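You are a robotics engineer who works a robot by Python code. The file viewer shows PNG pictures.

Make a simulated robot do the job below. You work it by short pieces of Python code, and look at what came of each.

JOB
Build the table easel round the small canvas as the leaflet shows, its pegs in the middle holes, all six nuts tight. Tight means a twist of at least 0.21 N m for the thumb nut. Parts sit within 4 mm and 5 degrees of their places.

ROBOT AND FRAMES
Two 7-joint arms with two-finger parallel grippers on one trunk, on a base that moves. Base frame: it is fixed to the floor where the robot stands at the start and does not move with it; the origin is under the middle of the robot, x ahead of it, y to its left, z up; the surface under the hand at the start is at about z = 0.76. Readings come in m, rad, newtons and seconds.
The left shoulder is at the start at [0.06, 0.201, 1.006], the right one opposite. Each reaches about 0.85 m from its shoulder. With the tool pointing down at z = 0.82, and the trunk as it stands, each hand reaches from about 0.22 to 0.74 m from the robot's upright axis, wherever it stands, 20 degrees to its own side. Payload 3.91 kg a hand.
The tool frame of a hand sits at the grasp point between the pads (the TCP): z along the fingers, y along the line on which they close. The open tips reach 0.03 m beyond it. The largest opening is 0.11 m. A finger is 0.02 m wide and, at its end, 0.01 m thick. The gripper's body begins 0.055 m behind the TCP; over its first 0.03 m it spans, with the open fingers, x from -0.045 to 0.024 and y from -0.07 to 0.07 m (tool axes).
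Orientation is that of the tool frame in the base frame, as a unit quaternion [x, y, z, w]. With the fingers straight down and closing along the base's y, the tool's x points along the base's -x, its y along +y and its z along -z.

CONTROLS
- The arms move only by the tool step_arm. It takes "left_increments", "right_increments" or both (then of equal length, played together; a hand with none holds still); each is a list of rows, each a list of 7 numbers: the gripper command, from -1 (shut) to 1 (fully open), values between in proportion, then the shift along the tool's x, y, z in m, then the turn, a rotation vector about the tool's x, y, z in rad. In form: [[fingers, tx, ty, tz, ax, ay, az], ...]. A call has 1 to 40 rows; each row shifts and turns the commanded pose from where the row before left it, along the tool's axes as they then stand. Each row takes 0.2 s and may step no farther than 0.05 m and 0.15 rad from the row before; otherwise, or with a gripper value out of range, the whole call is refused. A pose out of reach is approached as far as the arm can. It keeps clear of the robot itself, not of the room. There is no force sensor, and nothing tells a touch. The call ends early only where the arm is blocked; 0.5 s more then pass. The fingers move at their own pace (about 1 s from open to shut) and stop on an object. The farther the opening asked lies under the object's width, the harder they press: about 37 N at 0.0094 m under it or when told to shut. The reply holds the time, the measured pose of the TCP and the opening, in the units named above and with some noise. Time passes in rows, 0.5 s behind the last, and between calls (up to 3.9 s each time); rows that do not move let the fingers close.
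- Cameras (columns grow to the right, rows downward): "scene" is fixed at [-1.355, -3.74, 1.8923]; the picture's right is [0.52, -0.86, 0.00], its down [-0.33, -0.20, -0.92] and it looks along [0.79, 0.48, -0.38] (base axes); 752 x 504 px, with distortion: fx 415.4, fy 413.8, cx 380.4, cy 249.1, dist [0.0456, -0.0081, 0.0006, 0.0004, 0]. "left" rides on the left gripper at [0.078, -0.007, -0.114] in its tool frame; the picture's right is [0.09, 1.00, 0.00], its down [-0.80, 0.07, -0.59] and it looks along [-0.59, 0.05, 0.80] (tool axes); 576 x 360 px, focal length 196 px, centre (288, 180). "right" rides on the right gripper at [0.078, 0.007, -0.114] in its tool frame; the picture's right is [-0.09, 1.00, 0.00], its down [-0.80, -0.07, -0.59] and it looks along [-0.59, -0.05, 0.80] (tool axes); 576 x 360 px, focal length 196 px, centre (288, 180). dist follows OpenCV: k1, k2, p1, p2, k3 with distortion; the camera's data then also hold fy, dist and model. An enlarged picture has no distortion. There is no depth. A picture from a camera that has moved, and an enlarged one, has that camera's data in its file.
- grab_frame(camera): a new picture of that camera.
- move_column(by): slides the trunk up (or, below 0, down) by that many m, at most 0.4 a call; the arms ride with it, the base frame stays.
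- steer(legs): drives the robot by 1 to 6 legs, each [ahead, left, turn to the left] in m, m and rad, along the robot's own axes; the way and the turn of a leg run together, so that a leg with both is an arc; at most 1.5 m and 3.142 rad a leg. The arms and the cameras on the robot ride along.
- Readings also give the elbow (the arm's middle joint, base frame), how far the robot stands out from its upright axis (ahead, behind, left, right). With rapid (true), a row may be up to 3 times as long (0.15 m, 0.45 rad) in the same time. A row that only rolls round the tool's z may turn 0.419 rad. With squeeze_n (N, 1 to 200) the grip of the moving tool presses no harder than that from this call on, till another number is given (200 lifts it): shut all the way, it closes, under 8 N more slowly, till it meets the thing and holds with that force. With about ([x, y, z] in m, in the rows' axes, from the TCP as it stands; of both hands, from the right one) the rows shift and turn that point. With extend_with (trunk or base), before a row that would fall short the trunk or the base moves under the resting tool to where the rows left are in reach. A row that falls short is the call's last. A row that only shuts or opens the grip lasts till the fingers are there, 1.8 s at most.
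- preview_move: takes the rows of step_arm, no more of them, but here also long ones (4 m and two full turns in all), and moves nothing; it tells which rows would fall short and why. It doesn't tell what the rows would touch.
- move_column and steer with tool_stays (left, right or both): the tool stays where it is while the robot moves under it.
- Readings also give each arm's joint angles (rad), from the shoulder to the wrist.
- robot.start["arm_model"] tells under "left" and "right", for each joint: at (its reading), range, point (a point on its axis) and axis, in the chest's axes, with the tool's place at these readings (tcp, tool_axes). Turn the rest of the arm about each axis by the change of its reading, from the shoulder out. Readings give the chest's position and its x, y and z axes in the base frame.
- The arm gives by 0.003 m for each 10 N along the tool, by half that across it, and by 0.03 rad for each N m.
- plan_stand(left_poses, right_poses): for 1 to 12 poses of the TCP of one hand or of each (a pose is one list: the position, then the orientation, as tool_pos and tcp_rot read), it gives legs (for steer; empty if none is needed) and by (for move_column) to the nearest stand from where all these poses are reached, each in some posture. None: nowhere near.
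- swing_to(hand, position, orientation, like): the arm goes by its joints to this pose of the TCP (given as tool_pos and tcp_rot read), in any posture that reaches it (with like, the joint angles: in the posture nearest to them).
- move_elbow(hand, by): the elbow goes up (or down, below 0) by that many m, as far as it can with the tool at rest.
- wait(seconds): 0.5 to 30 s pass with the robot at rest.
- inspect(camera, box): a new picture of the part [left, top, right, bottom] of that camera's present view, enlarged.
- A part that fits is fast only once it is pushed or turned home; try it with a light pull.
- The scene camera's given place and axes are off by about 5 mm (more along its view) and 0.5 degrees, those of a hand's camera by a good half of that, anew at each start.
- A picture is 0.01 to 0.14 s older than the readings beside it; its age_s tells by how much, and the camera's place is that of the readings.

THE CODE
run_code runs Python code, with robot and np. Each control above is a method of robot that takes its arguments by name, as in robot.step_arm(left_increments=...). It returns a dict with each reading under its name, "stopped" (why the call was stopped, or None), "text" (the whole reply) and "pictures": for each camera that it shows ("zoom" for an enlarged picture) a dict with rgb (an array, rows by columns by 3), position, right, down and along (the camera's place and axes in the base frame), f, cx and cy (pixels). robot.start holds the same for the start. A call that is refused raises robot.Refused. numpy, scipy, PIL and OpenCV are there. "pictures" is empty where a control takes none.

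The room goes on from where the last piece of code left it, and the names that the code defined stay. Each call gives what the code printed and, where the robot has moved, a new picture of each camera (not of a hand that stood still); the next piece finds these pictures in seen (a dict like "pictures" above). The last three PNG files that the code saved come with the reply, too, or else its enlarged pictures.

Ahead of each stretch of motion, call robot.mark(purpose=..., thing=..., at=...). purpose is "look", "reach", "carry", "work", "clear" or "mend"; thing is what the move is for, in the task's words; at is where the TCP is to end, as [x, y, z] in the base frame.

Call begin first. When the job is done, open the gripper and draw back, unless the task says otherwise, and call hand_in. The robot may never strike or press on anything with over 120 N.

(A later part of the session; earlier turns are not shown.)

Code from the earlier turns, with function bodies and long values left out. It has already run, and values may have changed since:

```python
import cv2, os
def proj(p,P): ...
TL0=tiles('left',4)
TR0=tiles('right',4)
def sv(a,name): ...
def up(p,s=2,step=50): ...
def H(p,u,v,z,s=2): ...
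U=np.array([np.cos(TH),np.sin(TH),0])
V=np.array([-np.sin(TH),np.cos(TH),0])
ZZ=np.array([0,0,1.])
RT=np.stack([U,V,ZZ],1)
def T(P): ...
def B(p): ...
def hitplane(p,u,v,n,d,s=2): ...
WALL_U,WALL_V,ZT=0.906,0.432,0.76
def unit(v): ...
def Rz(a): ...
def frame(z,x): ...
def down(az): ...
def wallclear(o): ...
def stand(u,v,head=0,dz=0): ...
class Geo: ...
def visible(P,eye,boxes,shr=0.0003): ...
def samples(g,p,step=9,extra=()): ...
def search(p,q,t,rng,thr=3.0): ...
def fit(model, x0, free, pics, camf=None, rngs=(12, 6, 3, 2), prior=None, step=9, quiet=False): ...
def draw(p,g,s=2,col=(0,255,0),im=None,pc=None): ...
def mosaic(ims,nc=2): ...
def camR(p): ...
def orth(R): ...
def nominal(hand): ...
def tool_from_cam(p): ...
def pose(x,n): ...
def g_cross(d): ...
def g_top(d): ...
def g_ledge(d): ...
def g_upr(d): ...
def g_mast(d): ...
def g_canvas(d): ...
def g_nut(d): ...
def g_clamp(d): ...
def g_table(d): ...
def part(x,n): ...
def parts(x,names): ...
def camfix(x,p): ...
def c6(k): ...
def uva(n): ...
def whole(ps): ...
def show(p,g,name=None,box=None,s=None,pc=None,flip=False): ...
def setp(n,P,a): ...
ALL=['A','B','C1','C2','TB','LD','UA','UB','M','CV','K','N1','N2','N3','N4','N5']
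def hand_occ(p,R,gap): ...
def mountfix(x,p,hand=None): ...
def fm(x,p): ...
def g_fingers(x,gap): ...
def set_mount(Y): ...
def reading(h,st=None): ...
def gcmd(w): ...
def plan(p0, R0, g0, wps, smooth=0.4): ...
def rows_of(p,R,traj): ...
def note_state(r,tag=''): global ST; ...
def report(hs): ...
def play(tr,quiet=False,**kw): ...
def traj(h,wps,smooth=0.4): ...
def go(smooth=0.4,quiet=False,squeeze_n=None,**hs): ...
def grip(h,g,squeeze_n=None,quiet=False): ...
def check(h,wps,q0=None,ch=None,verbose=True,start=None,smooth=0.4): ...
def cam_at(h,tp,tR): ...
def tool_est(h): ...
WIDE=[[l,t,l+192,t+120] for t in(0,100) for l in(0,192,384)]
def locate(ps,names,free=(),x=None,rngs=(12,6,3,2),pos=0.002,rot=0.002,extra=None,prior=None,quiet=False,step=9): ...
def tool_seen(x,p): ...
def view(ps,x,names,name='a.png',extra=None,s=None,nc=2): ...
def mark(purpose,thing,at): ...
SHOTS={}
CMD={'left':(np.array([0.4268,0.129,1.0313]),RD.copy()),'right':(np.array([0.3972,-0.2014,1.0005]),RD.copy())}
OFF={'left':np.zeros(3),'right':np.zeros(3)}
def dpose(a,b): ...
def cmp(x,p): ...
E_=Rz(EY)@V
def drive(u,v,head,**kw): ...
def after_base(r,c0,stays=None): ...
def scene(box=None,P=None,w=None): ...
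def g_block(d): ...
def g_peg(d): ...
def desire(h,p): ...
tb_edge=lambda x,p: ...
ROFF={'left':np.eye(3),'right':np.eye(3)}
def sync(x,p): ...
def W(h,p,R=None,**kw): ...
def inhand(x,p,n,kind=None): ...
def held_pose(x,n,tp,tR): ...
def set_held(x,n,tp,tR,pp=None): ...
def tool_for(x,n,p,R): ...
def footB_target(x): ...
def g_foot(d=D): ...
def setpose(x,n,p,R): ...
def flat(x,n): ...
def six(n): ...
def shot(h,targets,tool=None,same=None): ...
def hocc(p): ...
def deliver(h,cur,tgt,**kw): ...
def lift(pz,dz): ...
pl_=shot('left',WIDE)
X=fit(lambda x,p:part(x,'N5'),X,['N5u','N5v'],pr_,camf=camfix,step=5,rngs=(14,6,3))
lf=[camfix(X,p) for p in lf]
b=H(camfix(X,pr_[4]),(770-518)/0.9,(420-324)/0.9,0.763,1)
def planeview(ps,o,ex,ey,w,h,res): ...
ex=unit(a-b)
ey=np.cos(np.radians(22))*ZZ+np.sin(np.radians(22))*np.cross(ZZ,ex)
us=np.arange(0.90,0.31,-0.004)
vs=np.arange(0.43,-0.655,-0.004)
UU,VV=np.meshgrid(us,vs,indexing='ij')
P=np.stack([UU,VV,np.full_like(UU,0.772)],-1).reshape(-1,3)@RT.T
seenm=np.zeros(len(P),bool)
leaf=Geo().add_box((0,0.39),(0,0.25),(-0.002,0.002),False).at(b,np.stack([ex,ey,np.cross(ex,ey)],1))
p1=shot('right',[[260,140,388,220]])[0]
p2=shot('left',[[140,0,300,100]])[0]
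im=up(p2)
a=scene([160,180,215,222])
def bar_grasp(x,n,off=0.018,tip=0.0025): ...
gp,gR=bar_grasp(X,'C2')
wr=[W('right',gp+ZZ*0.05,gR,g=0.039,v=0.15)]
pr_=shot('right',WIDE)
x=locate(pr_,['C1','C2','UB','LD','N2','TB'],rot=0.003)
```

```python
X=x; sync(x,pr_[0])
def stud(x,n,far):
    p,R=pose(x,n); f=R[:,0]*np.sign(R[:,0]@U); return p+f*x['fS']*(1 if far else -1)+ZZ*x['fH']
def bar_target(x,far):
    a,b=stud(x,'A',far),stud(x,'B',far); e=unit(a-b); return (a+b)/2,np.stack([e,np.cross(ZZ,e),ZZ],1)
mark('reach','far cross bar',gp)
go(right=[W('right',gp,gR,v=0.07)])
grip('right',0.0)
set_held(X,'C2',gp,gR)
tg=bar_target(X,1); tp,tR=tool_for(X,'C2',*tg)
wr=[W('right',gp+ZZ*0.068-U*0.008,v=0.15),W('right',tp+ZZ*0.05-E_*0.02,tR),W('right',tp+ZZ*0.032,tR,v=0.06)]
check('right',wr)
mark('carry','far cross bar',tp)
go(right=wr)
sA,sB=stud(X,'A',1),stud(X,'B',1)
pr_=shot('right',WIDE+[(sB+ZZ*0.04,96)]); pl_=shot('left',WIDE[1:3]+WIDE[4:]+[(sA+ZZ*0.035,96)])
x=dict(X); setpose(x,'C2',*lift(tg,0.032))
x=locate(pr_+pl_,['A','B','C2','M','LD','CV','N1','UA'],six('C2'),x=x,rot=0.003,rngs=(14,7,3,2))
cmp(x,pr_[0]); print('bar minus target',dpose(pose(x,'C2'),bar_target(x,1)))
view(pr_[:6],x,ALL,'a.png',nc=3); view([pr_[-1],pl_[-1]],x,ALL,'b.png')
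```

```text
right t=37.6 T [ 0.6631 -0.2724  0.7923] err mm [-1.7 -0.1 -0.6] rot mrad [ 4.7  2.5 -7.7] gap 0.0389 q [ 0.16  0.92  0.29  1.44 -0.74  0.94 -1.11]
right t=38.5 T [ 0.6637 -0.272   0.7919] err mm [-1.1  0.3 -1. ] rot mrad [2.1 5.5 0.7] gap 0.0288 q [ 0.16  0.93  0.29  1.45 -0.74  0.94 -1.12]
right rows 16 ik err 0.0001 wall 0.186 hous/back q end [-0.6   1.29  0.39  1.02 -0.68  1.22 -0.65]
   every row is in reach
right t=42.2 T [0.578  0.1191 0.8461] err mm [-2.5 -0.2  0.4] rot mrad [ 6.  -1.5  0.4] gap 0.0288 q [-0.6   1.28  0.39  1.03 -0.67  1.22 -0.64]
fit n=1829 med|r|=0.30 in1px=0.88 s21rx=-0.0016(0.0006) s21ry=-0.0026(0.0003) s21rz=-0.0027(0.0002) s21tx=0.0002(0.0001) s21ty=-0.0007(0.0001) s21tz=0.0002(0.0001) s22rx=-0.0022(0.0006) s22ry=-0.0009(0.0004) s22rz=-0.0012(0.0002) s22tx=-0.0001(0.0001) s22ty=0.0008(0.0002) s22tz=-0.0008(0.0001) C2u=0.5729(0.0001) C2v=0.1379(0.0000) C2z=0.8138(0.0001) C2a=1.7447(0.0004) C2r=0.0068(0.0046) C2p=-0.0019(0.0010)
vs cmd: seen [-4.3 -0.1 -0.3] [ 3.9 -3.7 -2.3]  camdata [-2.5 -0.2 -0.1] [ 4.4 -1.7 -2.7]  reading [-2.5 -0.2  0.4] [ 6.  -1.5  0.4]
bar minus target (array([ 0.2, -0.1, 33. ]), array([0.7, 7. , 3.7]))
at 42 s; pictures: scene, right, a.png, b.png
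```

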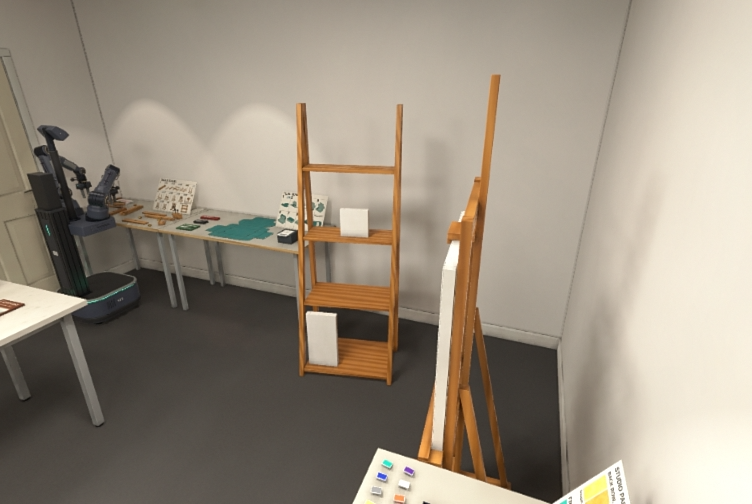

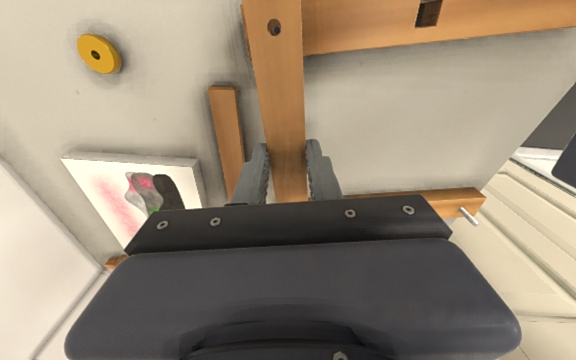

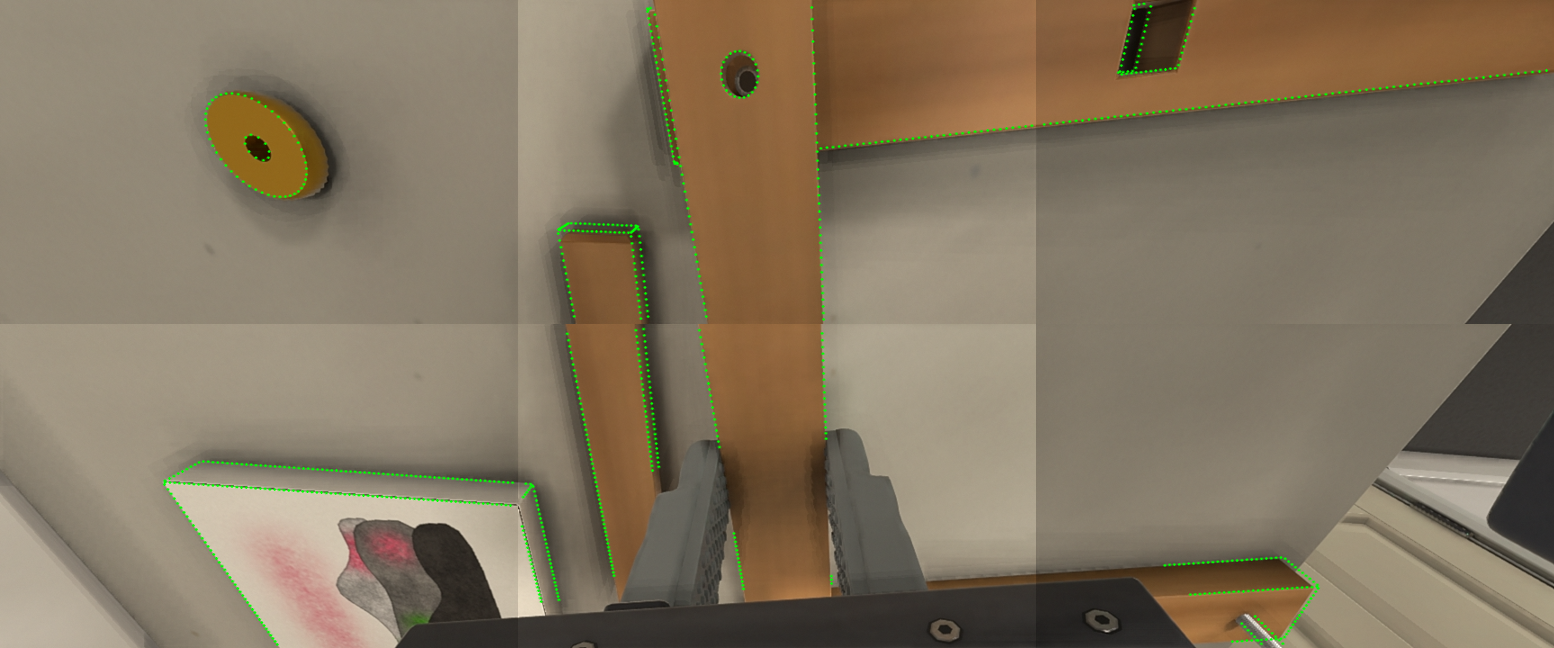

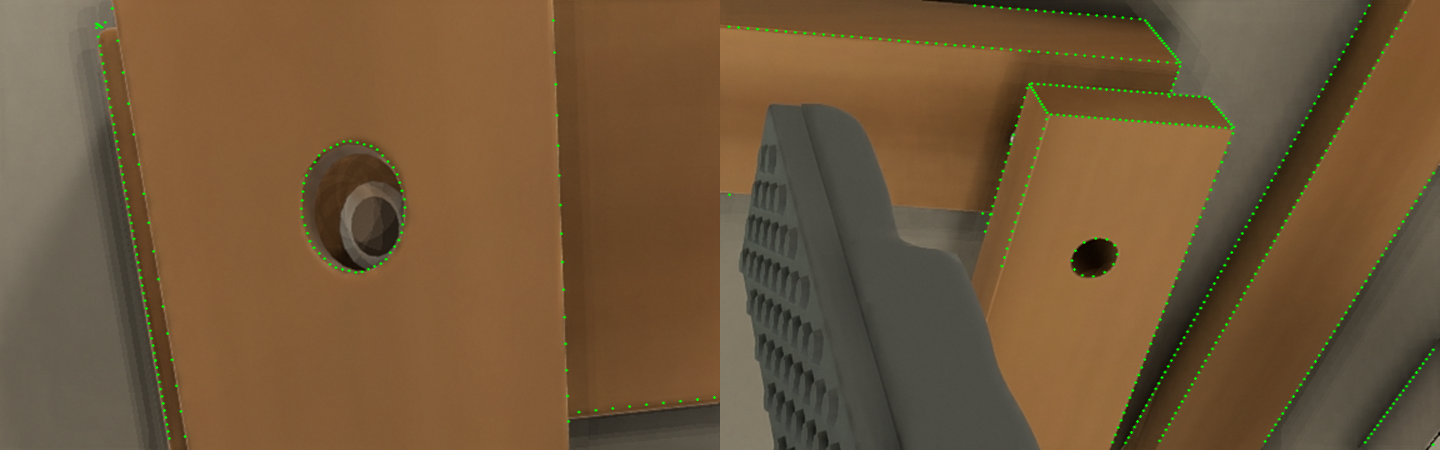

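```python
x=locate(pr_+pl_,['A','B','C2','M','LD','CV','N1','UA'],six('C2')+uva('B')+uva('A'),x=x,rot=0.003,rngs=(6,3,2))
q=camfix(x,pr_[-1])
s_=H(q,373,226,0.8065,1.25); p,R=pose(x,'C2'); hR=p-R[:,0]*x['S']; hL=p+R[:,0]*x['S']
print('stud seen',T(s_),'stud model',T(stud(x,'B',1)),'hole',T(hR)); print('left stud',T(stud(x,'A',1)),'hole',T(hL))
print('bar minus target',dpose(pose(x,'C2'),bar_target(x,1)), 'span far',np.linalg.norm(stud(x,'A',1)-stud(x,'B',1)),'near',np.linalg.norm(stud(x,'A',0)-stud(x,'B',0)),2*x['S'])
```

```text
fit n=1846 med|r|=0.28 in1px=0.88 s21rx=-0.0027(0.0005) s21ry=-0.0010(0.0003) s21rz=-0.0016(0.0004) s21tx=0.0005(0.0001) s21ty=-0.0009(0.0001) s21tz=0.0010(0.0001) s22rx=-0.0026(0.0006) s22ry=-0.0015(0.0006) s22rz=-0.0015(0.0002) s22tx=-0.0002(0.0001) s22ty=0.0010(0.0002) s22tz=-0.0010(0.0002) C2u=0.5731(0.0001) C2v=0.1375(0.0001) C2z=0.8138(0.0001) C2a=1.7428(0.0005) C2r=0.0028(0.0047) C2p=0.0055(0.0012) Bu=0.4864(0.0001) Bv=0.0216(0.0001) Ba=-2.9617(0.0005) Au=0.4528(0.0001) Av=0.2178(0.0001) Aa=0.1729(0.0005)
stud seen [0.5896 0.04   0.8065] stud model [0.5894 0.0403 0.7809] hole [0.5901 0.0393 0.8144]
left stud [0.556  0.2358 0.7809] hole [0.556  0.2356 0.8133]
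bar minus target (array([ 0.4, -0.6, 33. ]), array([-5.9,  1.8,  2.7])) span far 0.19830622227320818 near 0.19978631965639865 0.19927444593170343
at 42 s; pictures: none, as the robot has not moved
```

```python
X=x; sync(x,pr_[0]); cur=pose(X,'C2'); tg=bar_target(X,1)
mark('carry','far cross bar',deliver('right',cur,tg)['p'])
cur=(cur[0],cur[1]); base_cmd=CMD['right']
def deliver(h,cur,tgt,frm=None,**kw):
    Q=tgt[1]@cur[1].T; p,R=frm or CMD[h]; return dict(p=tgt[0]+Q@(p-cur[0]),R=Q@R,**kw)
go(right=[deliver('right',cur,lift(tg,0.029),v=0.02),deliver('right',cur,lift(tg,0.019),v=0.015)])
pr_=shot('right',WIDE[:2]+WIDE[3:4]+[(sB+ZZ*0.03,96)]); pl_=shot('left',WIDE[1:3]+WIDE[4:]+[(sA+ZZ*0.025,96)])
x=dict(X); setpose(x,'C2',*lift(tg,0.019))
x=locate(pr_+pl_,['A','B','C2','M','LD','CV','N1','UA'],six('C2'),x=x,rot=0.003,rngs=(14,7,3,2))
print('bar minus target',dpose(pose(x,'C2'),bar_target(x,1)))
view([pr_[-1],pl_[-1]],x,ALL,'b.png')
```

```text
right t=43.9 T [0.5782 0.1197 0.8324] err mm [-1.8 -0.   0.7] rot mrad [0.1 0.3 1.9] gap 0.0288 q [-0.6   1.3   0.38  1.03 -0.68  1.19 -0.64]
fit n=1555 med|r|=0.27 in1px=0.89 s23rx=-0.0017(0.0007) s23ry=0.0003(0.0010) s23rz=-0.0012(0.0002) s23tx=0.0002(0.0001) s23ty=0.0001(0.0001) s23tz=0.0008(0.0002) s24rx=-0.0014(0.0006) s24ry=-0.0003(0.0004) s24rz=-0.0011(0.0002) s24tx=-0.0001(0.0001) s24ty=0.0005(0.0002) s24tz=-0.0005(0.0001) C2u=0.5729(0.0001) C2v=0.1378(0.0001) C2z=0.8003(0.0001) C2a=1.7406(0.0004) C2r=0.0063(0.0051) C2p=0.0069(0.0015)
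bar minus target (array([ 0.2, -0.3, 19.5]), array([-7.9,  5. ,  0.5]))
at 44 s; pictures: scene, right, b.png
```

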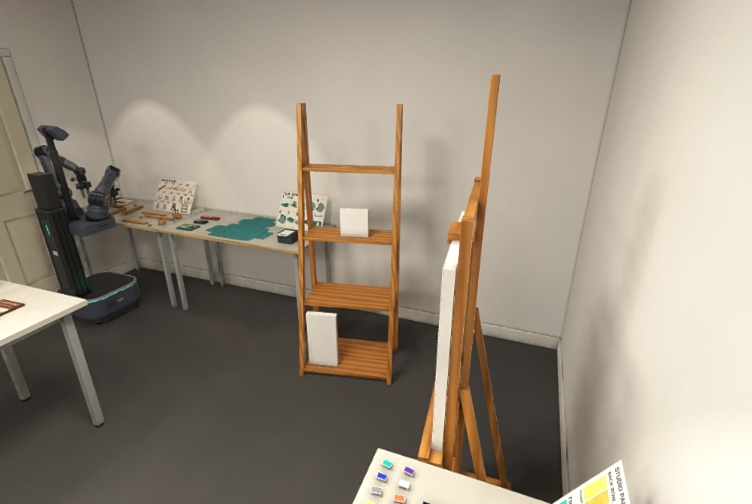

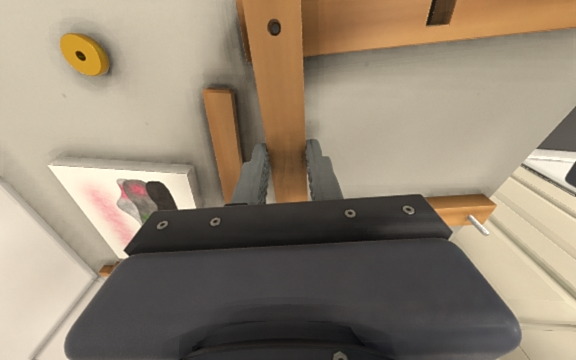

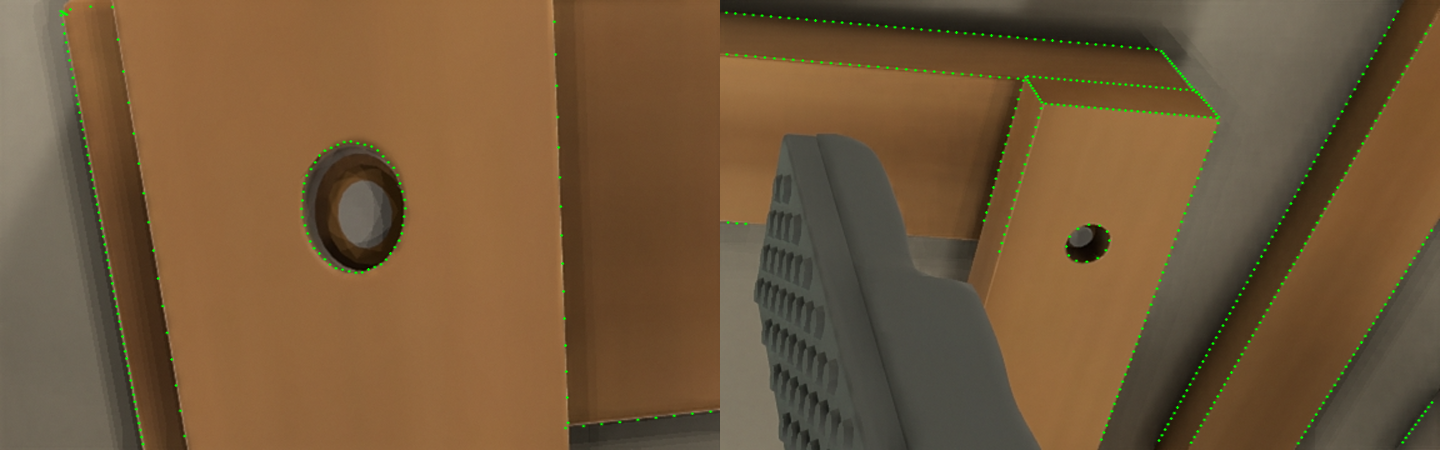

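```python
X=x; p0,R0_=CMD['right']
mark('carry','far cross bar',p0-ZZ*0.0205)
go(right=[dict(p=p0-ZZ*0.0205,v=0.03)])
p0=CMD['right'][0]
mark('reach','near cross bar',bar_grasp(X,'C1')[0])
go(right=[dict(g=0.04,gnow=1,t=0.5),dict(p=p0+ZZ*0.05-E_*0.005,v=0.15),W('right',B([0.60,-0.125,0.895]),down(-88))])
pr_=shot('right',WIDE); pl_=shot('left',WIDE[1:3]+WIDE[4:])
x=dict(X); setpose(x,'C2',*tg)
x=locate(pr_+pl_,['A','B','C2','M','LD','CV','N1','UA','C1'],six('C2')+uva('A')+uva('B'),x=x,rot=0.003,rngs=(14,7,3,2))
print('bar minus target',dpose(pose(x,'C2'),bar_target(x,1))); cmp(x,pr_[0])
view(pr_,x,ALL,'a.png',nc=3)
```

```text
right t=45.4 T [0.5783 0.1216 0.8147] err mm [-1.7  1.9  3.5] rot mrad [-1.3  1.7  1.9] gap 0.0288 q [-0.59  1.33  0.37  1.03 -0.69  1.16 -0.64]
right t=48.8 T [ 0.6016 -0.1249  0.8944] err mm [-2.7 -0.3 -0.2] rot mrad [ 4.4 -3.5 -0.6] gap 0.0401 q [-0.16  0.79  0.38  1.56 -0.66  1.09 -0.79]
fit n=1207 med|r|=0.21 in1px=0.87 s25rx=0.0021(0.0011) s25ry=-0.0011(0.0009) s25rz=0.0004(0.0004) s25tx=-0.0003(0.0002) s25ty=0.0008(0.0003) s25tz=-0.0006(0.0002) s26rx=-0.0023(0.0007) s26ry=0.0005(0.0006) s26rz=-0.0008(0.0003) s26tx=0.0001(0.0001) s26ty=0.0003(0.0002) s26tz=-0.0001(0.0002) C2u=-29.4861(1000.0000) C2v=16.4248(1000.0000) C2z=57.6706(1000.0000) C2a=46.5638(1000.0000) C2r=-1.2620(1000.0000) C2p=39.9778(1000.0000) Au=0.4528(0.0001) Av=0.2174(0.0001) Aa=0.1745(0.0009) Bu=0.4866(0.0003) Bv=0.0219(0.0003) Ba=-2.9671(0.0030)
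bar minus target (array([-30058.9,  16286.9,  56889.7]), array([-1898.5, -1362.9,   426.9]))
vs cmd: seen [-4.4  0.7 -0. ] [ 6.3 -4.9 -0.2]  camdata [-2.5 -0.2 -0.6] [ 8.2 -4.2 -1.7]  reading [-2.7 -0.3 -0.2] [ 4.4 -3.5 -0.6]
at 49 s; pictures: scene, right, a.png
```

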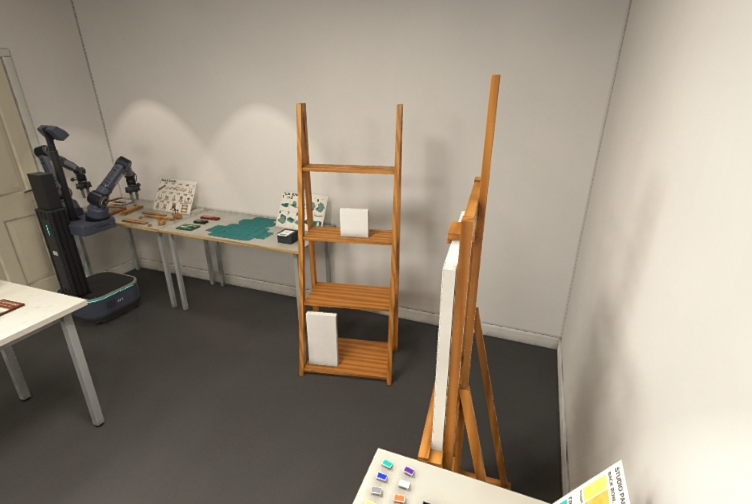

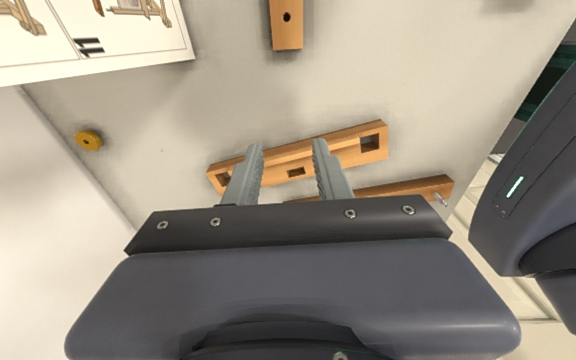

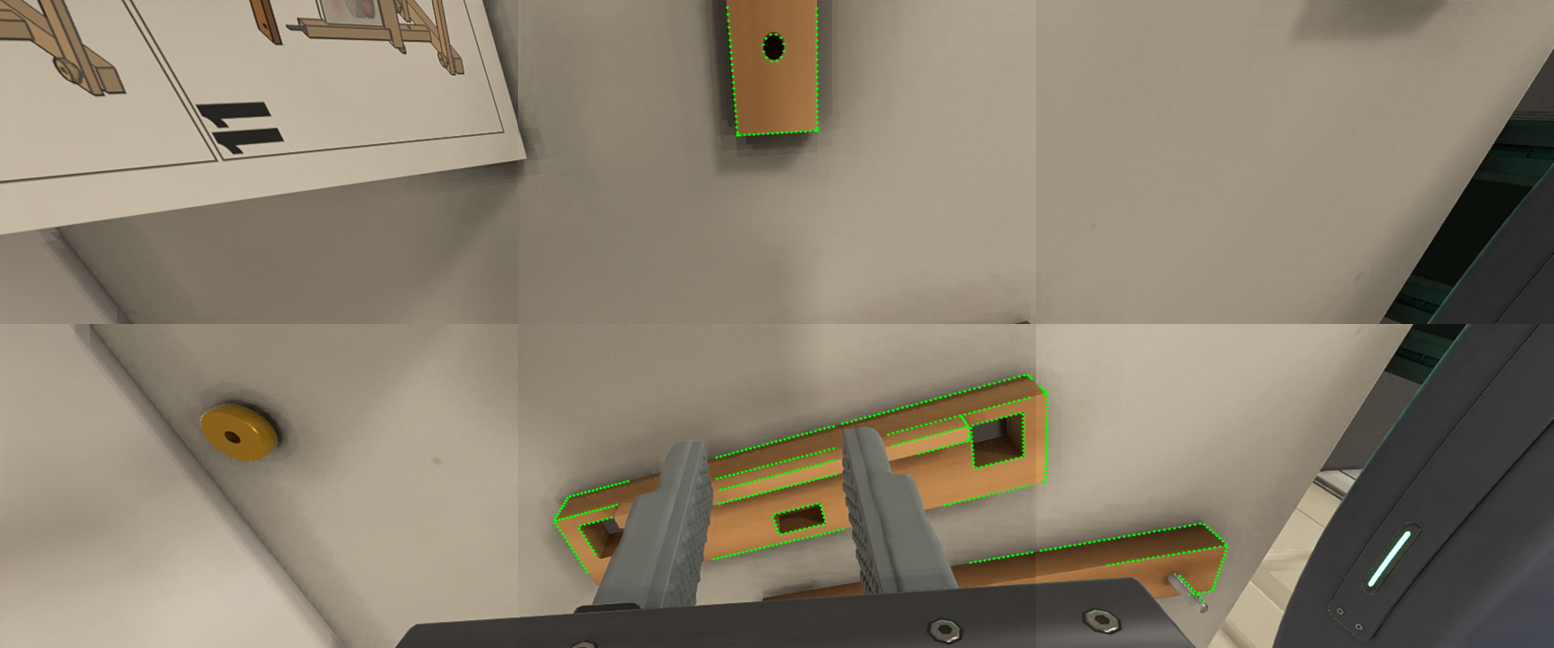

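```python
_fit0=fit
def fit(model,x0,free,pics,camf=None,rngs=(12,6,3,2),prior=None,step=9,quiet=False):
    pr={k:(0.1 if k[-1] in 'arp' or k[-2:] in('rx','ry','rz') else 0.02) for k in free}; pr.update(prior or {})
    return _fit0(model,x0,free,pics,camf,rngs,pr,step,quiet)
setpose(x,'C2',*bar_target(x,1)); X=x; sync(x,pr_[0])
n6=T(H(camfix(X,pr_[3]),232/0.9,(437-324)/0.9,ZT+X['nH'],1)); X.update(N6u=n6[0],N6v=n6[1],N6a=0)
pn=shot('right',[(B([n6[0],n6[1],0.77]),96)],same=pr_[0])
X=fit(lambda x,p:part(x,'N6'),X,['N6u','N6v'],pn,camf=camfix,step=5)
ALL.append('N6')
x=fit(lambda x,p:parts(x,['C2','A']),X,six('C2'),pl_,camf=camfix,prior={'C2a':0.003,'C2p':0.003,'C2r':0.003})
view(pn+pl_[2:3],x,ALL,'b.png')
gp,gR=bar_grasp(X,'C1')
mark('reach','near cross bar',gp)
ROFF['right']=np.eye(3)
go(right=[W('right',gp+ZZ*0.065+V*0.03,gR),W('right',gp+ZZ*0.04,v=0.1)])
pr_=shot('right',WIDE)
x=locate(pr_,['C1','UB','N2','TB','N3','N5','BL'],rot=0.003)
cmp(x,pr_[0]); view(pr_,x,ALL,'a.png',nc=3)
```

```text
fit n=79 med|r|=0.19 in1px=0.95 N6u=0.8642(0.0000) N6v=-0.1023(0.0000)
fit n=230 med|r|=0.33 in1px=0.91 C2u=0.5729(0.0007) C2v=0.1390(0.0004) C2z=0.7825(0.0013) C2a=1.7422(0.0014) C2r=0.0000(0.0015) C2p=-0.0001(0.0015)
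right t=51.1 T [ 0.5984 -0.3335  0.8319] err mm [-2.  -1.3 -0.6] rot mrad [1.5 1.3 4.4] gap 0.0401 q [ 0.3   0.68  0.31  1.71 -0.71  0.9  -1.16]
fit n=665 med|r|=0.28 in1px=0.96 s28rx=0.0021(0.0006) s28ry=-0.0015(0.0004) s28rz=-0.0015(0.0004) s28tx=-0.0003(0.0001) s28ty=-0.0005(0.0002) s28tz=-0.0002(0.0001)
vs cmd: seen [-4.4  0.4 -0.1] [ 3.4 -0.6  2.9]  camdata [-3.4 -1.3 -0.6] [2.9 1.8 2.3]  reading [-2.  -1.3 -0.6] [1.5 1.3 4.4]
at 51 s; pictures: scene, right, b.png, a.png
```

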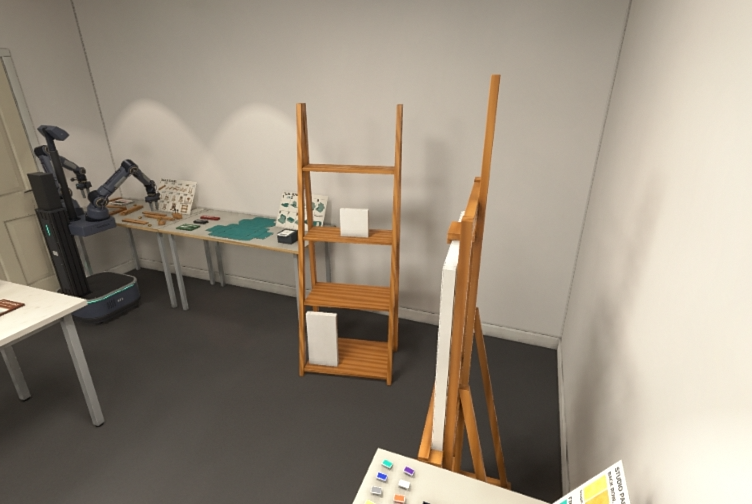

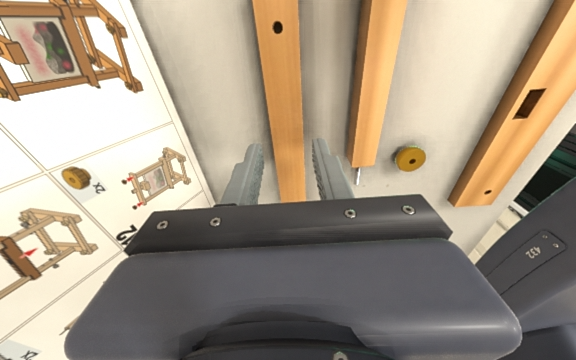

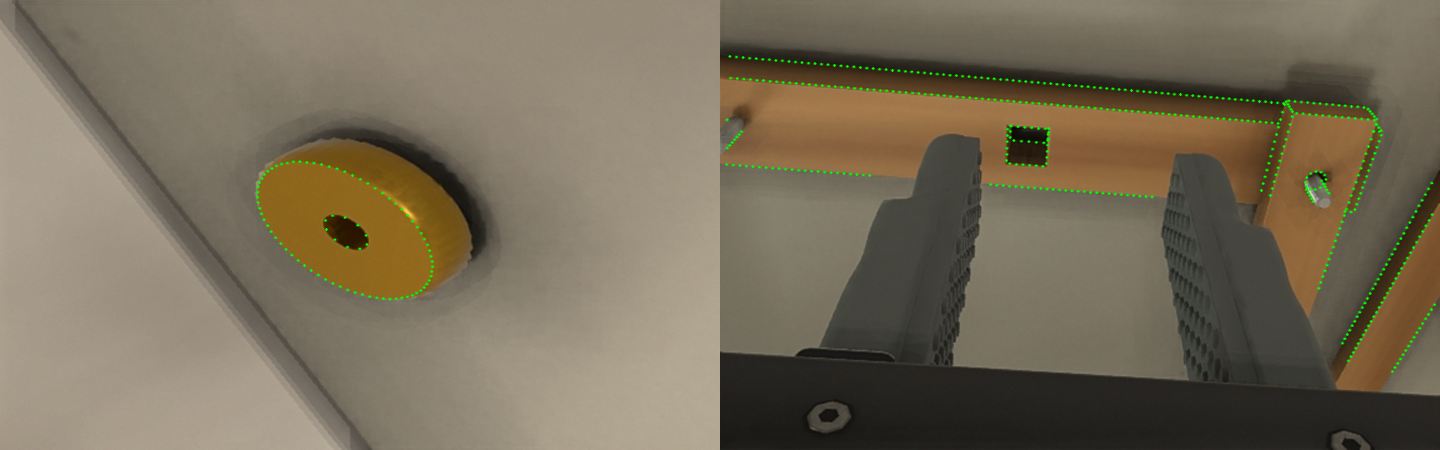

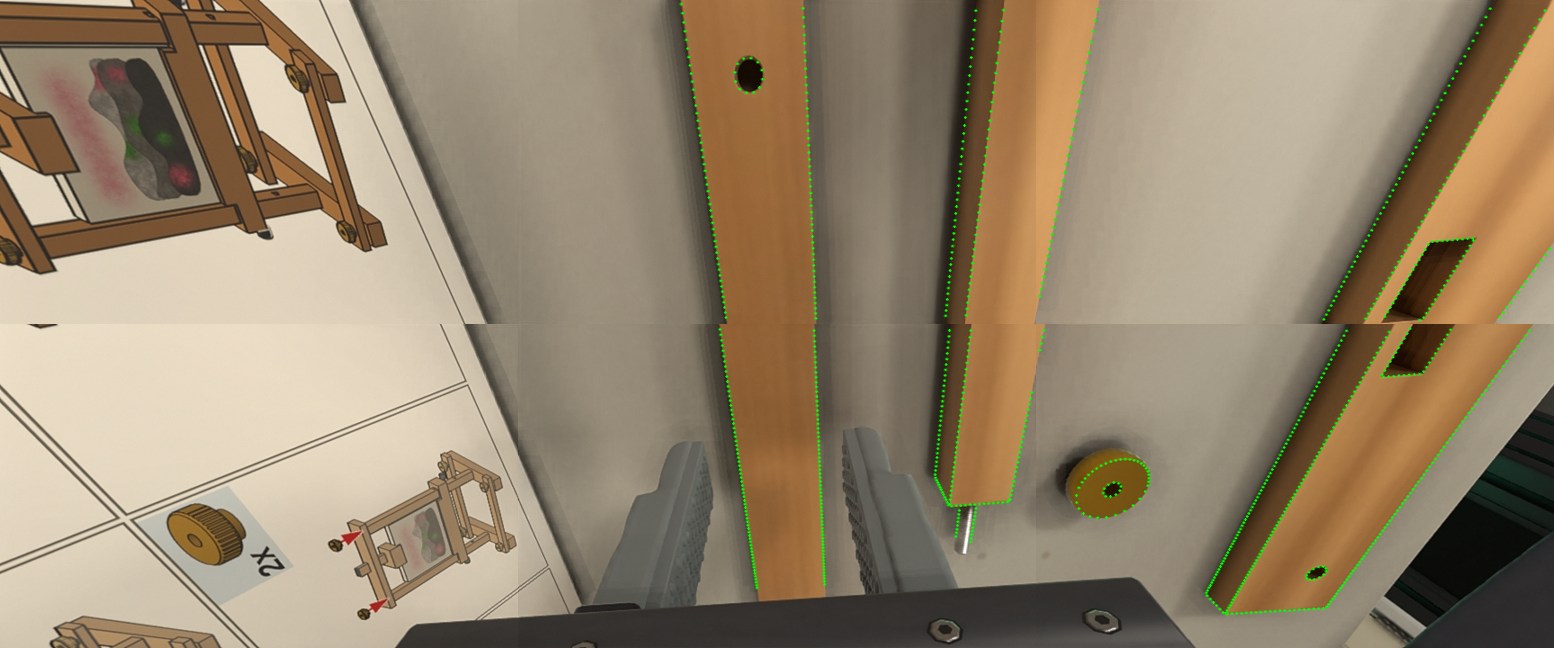

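```python
X=x; sync(x,pr_[0])
mark('reach','near cross bar',gp)
go(right=[W('right',gp,gR,v=0.07)])
grip('right',0.0)
set_held(X,'C1',gp,gR)
tg=bar_target(X,0); tp,tR=tool_for(X,'C1',*tg)
wr=[W('right',gp+ZZ*0.068,v=0.15),W('right',tp+ZZ*0.05-E_*0.02+U*0.01,tR),W('right',tp+ZZ*0.032,tR,v=0.06)]
check('right',wr)
mark('carry','near cross bar',tp)
go(right=wr)
sA,sB=stud(X,'A',0),stud(X,'B',0)
pr_=shot('right',WIDE+[(sB+ZZ*0.04,96)]); pl_=shot('left',WIDE+[(sA+ZZ*0.035,96)])
x=dict(X); setpose(x,'C1',*lift(tg,0.032))
x=locate(pr_+pl_,['A','B','C1','C2','M','LD','CV','UA'],six('C1')+uva('A')+uva('B')+uva('C2'),x=x,rot=0.003,rngs=(14,7,3,2))
cmp(x,pr_[0]); print('bar minus target',dpose(pose(x,'C1'),bar_target(x,0)),'span',np.linalg.norm(stud(x,'A',0)-stud(x,'B',0)))
view(pr_[:6],x,ALL,'a.png',nc=3); view([pr_[-1],pl_[-1]],x,ALL,'b.png')
```

```text
right t=52.3 T [ 0.5969 -0.3323  0.7919] err mm [-3.5 -0.4 -0.7] rot mrad [ 6.5  2.  -1.2] gap 0.0401 q [ 0.3   0.76  0.26  1.71 -0.76  0.81 -1.12]
right t=53.1 T [ 0.5967 -0.3325  0.7922] err mm [-3.8 -0.5 -0.4] rot mrad [-2.3 -0.1 -1.2] gap 0.0289 q [ 0.29  0.76  0.26  1.71 -0.77  0.81 -1.11]
right rows 18 ik err 0.0002 wall 0.250 hous/back q end [-0.75  1.01  0.44  1.75 -0.71  0.91 -0.12]
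   every row is in reach
right t=57.2 T [0.373  0.0844 0.8462] err mm [-1.1  1.1  0.7] rot mrad [-0.9  0.9 -1.7] gap 0.029 q [-0.76  1.    0.44  1.76 -0.7   0.91 -0.12]
fit n=1929 med|r|=0.29 in1px=0.89 s29rx=0.0010(0.0006) s29ry=-0.0031(0.0007) s29rz=-0.0016(0.0006) s29tx=0.0015(0.0002) s29ty=0.0000(0.0002) s29tz=0.0000(0.0002) s30rx=-0.0018(0.0007) s30ry=0.0010(0.0005) s30rz=-0.0007(0.0002) s30tx=0.0005(0.0001) s30ty=0.0005(0.0002) s30tz=-0.0001(0.0002) C1u=0.3688(0.0001) C1v=0.1008(0.0002) C1z=0.8134(0.0002) C1a=1.7423(0.0008) C1r=-0.0205(0.0037) C1p=-0.0055(0.0016) Au=0.4528(0.0001) Av=0.2175(0.0001) Aa=0.1742(0.0006) Bu=0.4876(0.0001) Bv=0.0217(0.0001) Ba=-2.9654(0.0006) C2u=0.5743(0.0001) C2v=0.1386(0.0001) C2a=1.7466(0.0009)
vs cmd: seen [-2.4  0.2 -0. ] [-0.4 -2.4 -3.3]  camdata [-1.3  0.9  0.2] [-1.   0.8 -4.9]  reading [-1.1  1.1  0.7] [-0.9  0.9 -1.7]
bar minus target (array([ 1.7, -0.5, 32.6]), array([  8.9, -19.2,  -4.1])) span 0.1990044696508809
at 57 s; pictures: scene, right, a.png, b.png
```

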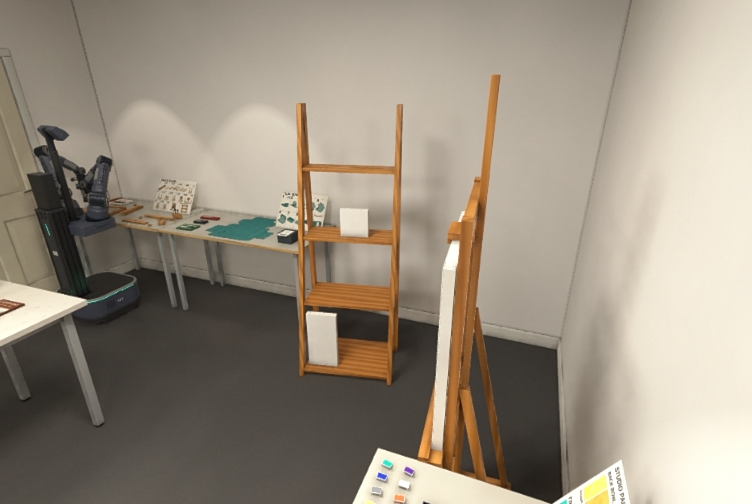

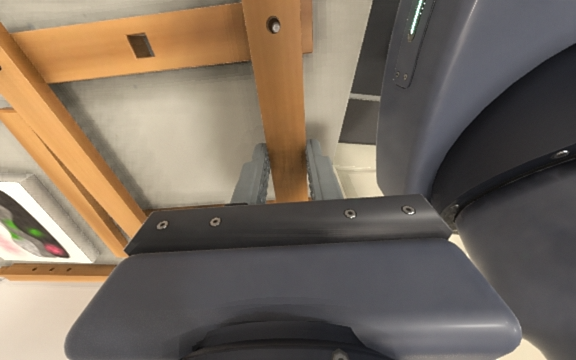

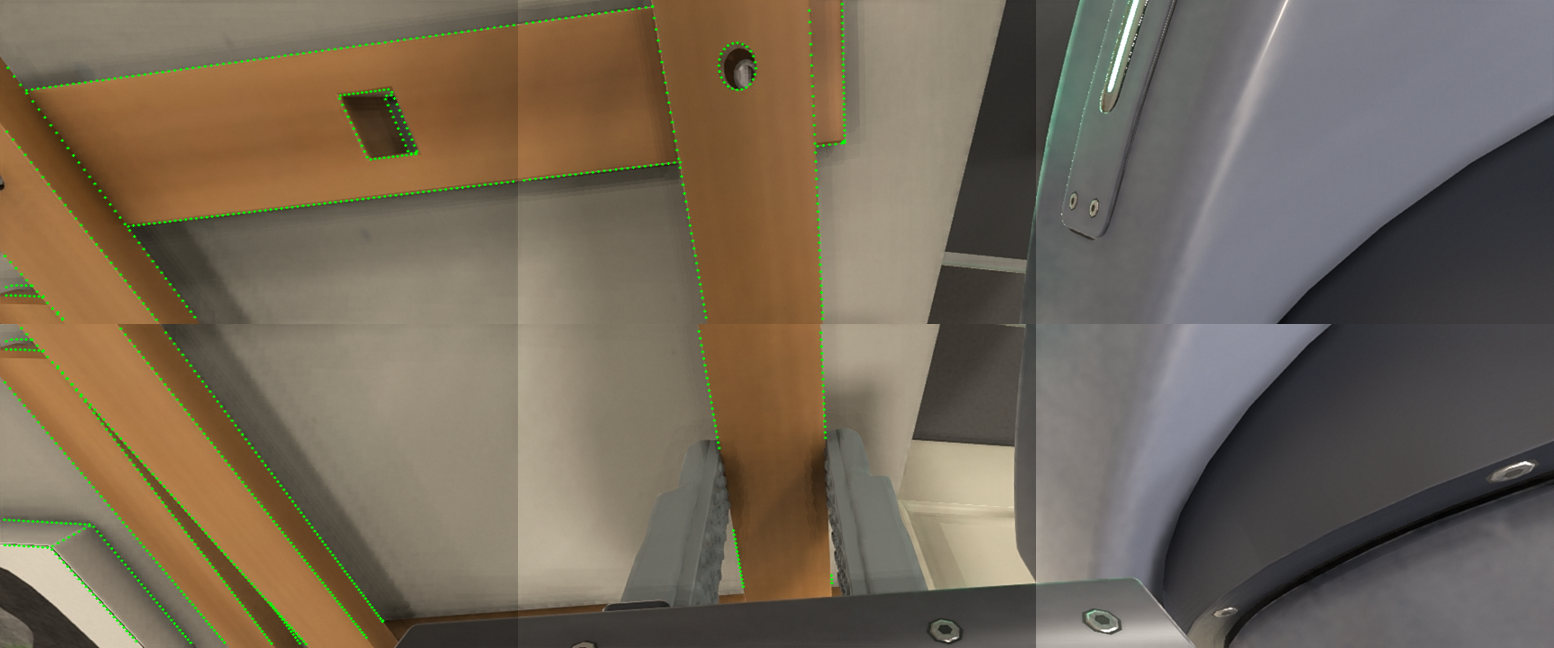

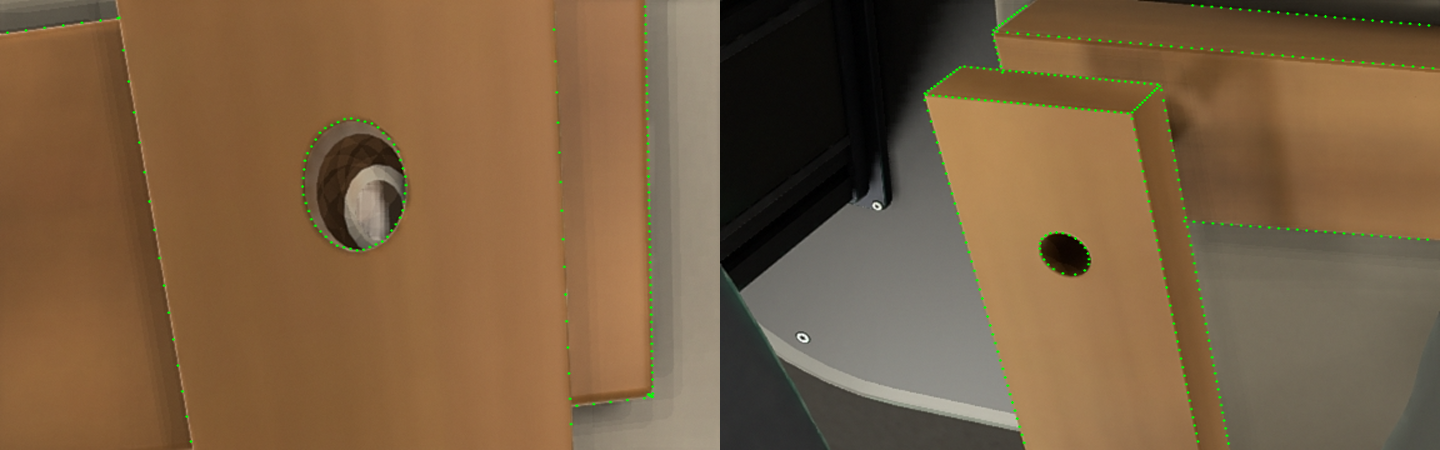

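```python
x=locate(pr_+pl_,['A','B','C1','C2','M','LD','CV','UA'],six('C1'),x=dict(x,C1r=0),rot=0.003,rngs=(4,2),prior={'C1r':0.003})
q=camfix(x,pr_[-1]); s_=H(q,378,212,0.8065,1.25); p,R=pose(x,'C1'); hR=p-R[:,0]*x['S']; hL=p+R[:,0]*x['S']
print('stud seen',T(s_),'stud model',T(stud(x,'B',0)),'hole',T(hR)); print('left stud',T(stud(x,'A',0)),'hole',T(hL))
X=x; sync(x,pr_[0]); cur=pose(X,'C1'); tg=bar_target(X,0); print(dpose(cur,tg))
mark('carry','near cross bar',deliver('right',cur,tg)['p'])
go(right=[deliver('right',cur,lift(tg,0.030),v=0.02,t=0.3),deliver('right',cur,lift(tg,0.020),v=0.015)])
pr_=shot('right',WIDE[:2]+WIDE[3:4]+[(sB+ZZ*0.03,96)]); pl_=shot('left',WIDE+[(sA+ZZ*0.025,96)])
x=dict(X); setpose(x,'C1',*lift(tg,0.020))
x=locate(pr_+pl_,['A','B','C1','C2','M','LD','CV','UA'],six('C1'),x=x,rot=0.003,rngs=(14,7,3,2),prior={'C1r':0.003})
print('bar minus target',dpose(pose(x,'C1'),bar_target(x,0)))
view([pr_[-1],pl_[-1]],x,ALL,'b.png')
```

```text
fit n=1929 med|r|=0.30 in1px=0.88 s29rx=0.0011(0.0004) s29ry=-0.0037(0.0005) s29rz=-0.0015(0.0002) s29tx=0.0014(0.0001) s29ty=0.0000(0.0001) s29tz=-0.0001(0.0001) s30rx=-0.0028(0.0006) s30ry=0.0012(0.0004) s30rz=-0.0009(0.0001) s30tx=0.0005(0.0001) s30ty=0.0008(0.0002) s30tz=-0.0001(0.0001) C1u=0.3686(0.0000) C1v=0.1008(0.0000) C1z=0.8133(0.0001) C1a=1.7427(0.0004) C1r=-0.0010(0.0014) C1p=-0.0054(0.0010)
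stud seen [0.3847 0.0035 0.8065] stud model [0.3845 0.0034 0.7809] hole [0.3856 0.0026 0.8128]
left stud [0.3497 0.1993 0.7809] hole [0.3515 0.199  0.8139]
(array([ 1.5, -0.6, 32.5]), array([ 5.5, -0. , -3.7]))
right t=58.8 T [0.3703 0.0842 0.8334] err mm [-2.4  0.1  0.3] rot mrad [1.8 0.9 3.5] gap 0.029 q [-0.76  1.02  0.42  1.76 -0.72  0.88 -0.11]
fit n=1834 med|r|=0.30 in1px=0.88 s31rx=0.0013(0.0005) s31ry=-0.0025(0.0006) s31rz=-0.0019(0.0002) s31tx=-0.0003(0.0001) s31ty=-0.0007(0.0001) s31tz=-0.0007(0.0001) s32rx=-0.0020(0.0006) s32ry=0.0008(0.0004) s32rz=-0.0010(0.0001) s32tx=0.0005(0.0001) s32ty=0.0007(0.0002) s32tz=-0.0002(0.0001) C1u=0.3671(0.0001) C1v=0.1010(0.0001) C1z=0.8004(0.0001) C1a=1.7503(0.0006) C1r=-0.0007(0.0014) C1p=-0.0027(0.0011)
bar minus target (array([-0. , -0.4, 19.5]), array([ 2.8, -0.3,  3.9]))
at 59 s; pictures: scene, right, b.png
```

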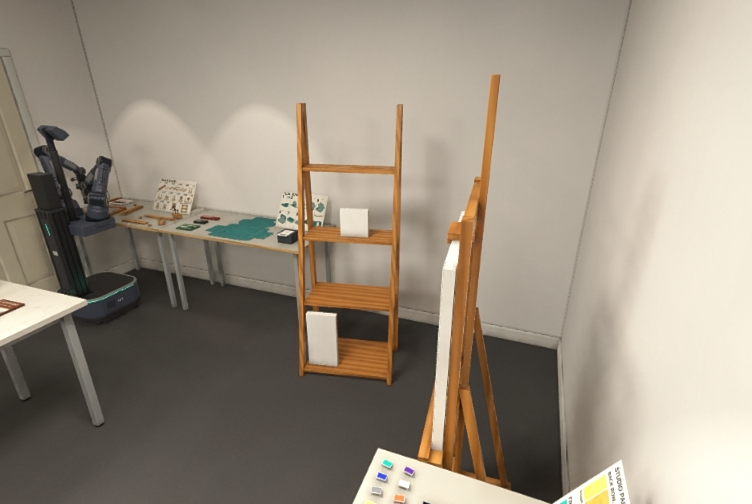

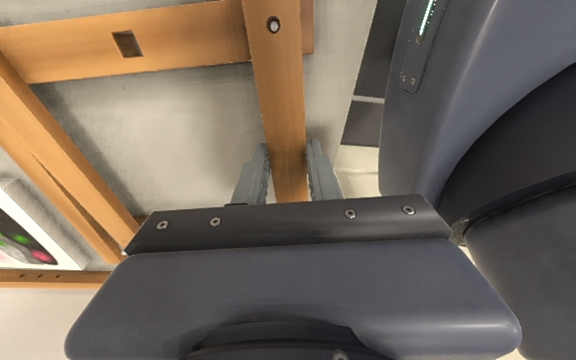

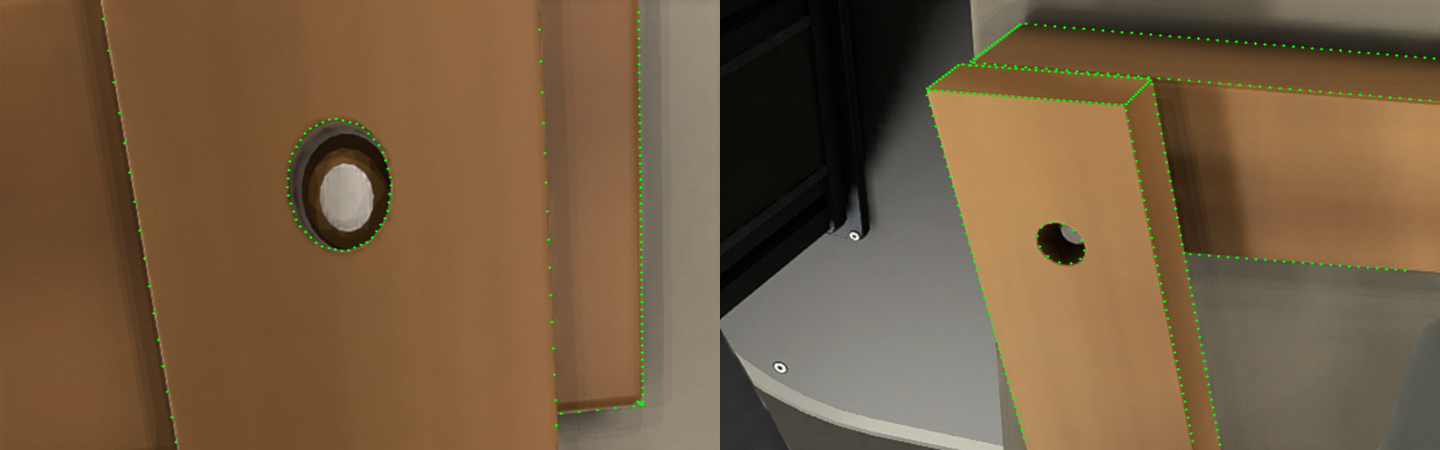

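```python
X=x; sync(x,pr_[0]); sync(x,pl_[0]); ROFF['left']=np.eye(3)
p0,R0_=CMD['right']
def nut_top(x,n): return pose(x,n)[0]+ZZ*x['nH']
TIP=0.003
gp=pose(X,'N1')[0]+ZZ*(0.03+TIP)
wl=[dict(t=0.4),dict(p=B([0.58,0.19,0.92]),R=down(205),w=0.72),W('left',gp+ZZ*0.04,down(310),g=0.038,w=0.72)]
qs=check('left',wl)
mark('carry','near cross bar',p0-ZZ*0.02)
go(right=[dict(p=p0-ZZ*0.0195,v=0.03)])
mark('reach','first thumb nut',gp)
go(left=wl[1:])
pl_=shot('left',WIDE+[(nut_top(X,'N1'),96)])
x=dict(X); setpose(x,'C1',*bar_target(X,0))
x=locate(pl_,['N1','CV','M','LD','C2','B'],['N1u','N1v'],x=x,rot=0.003)
cmp(x,pl_[0]); view(pl_[:6],x,ALL,'a.png',nc=3); view(pl_[6:],x,ALL,'b.png')
```

```text
left rows 30 ik err 0.0002 wall 0.065 cam/left q end [-0.46  1.17 -0.8   1.07  0.42  1.11  2.16]
   every row is in reach
right t=60.2 T [0.3704 0.0844 0.8145] err mm [-2.3  0.3  0.9] rot mrad [3.3 2.3 1.8] gap 0.029 q [-0.76  1.07  0.41  1.77 -0.75  0.84 -0.09]
left t=67.1 T [0.7379 0.0692 0.831 ] err mm [ 1.4  0.6 -1.7] rot mrad [ 5.2 -3.   3.3] gap 0.0389 q [-0.3   1.06 -0.41  1.08  0.    1.06  2.37]
fit n=751 med|r|=0.38 in1px=0.87 s33rx=-0.0007(0.0007) s33ry=-0.0004(0.0007) s33rz=0.0023(0.0002) s33tx=-0.0005(0.0001) s33ty=0.0010(0.0002) s33tz=-0.0003(0.0001) N1u=0.7355(0.0001) N1v=0.0680(0.0001)
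vs cmd: seen [-1.5  0.3 -0.1] [ 4.5 -3.2  5.6]  camdata [2.7 1.5 0.7] [ 3.6 -6.6  6. ]  reading [ 1.4  0.6 -1.7] [ 5.2 -3.   3.3]
at 67 s; pictures: scene, right, left, a.png, b.png
```

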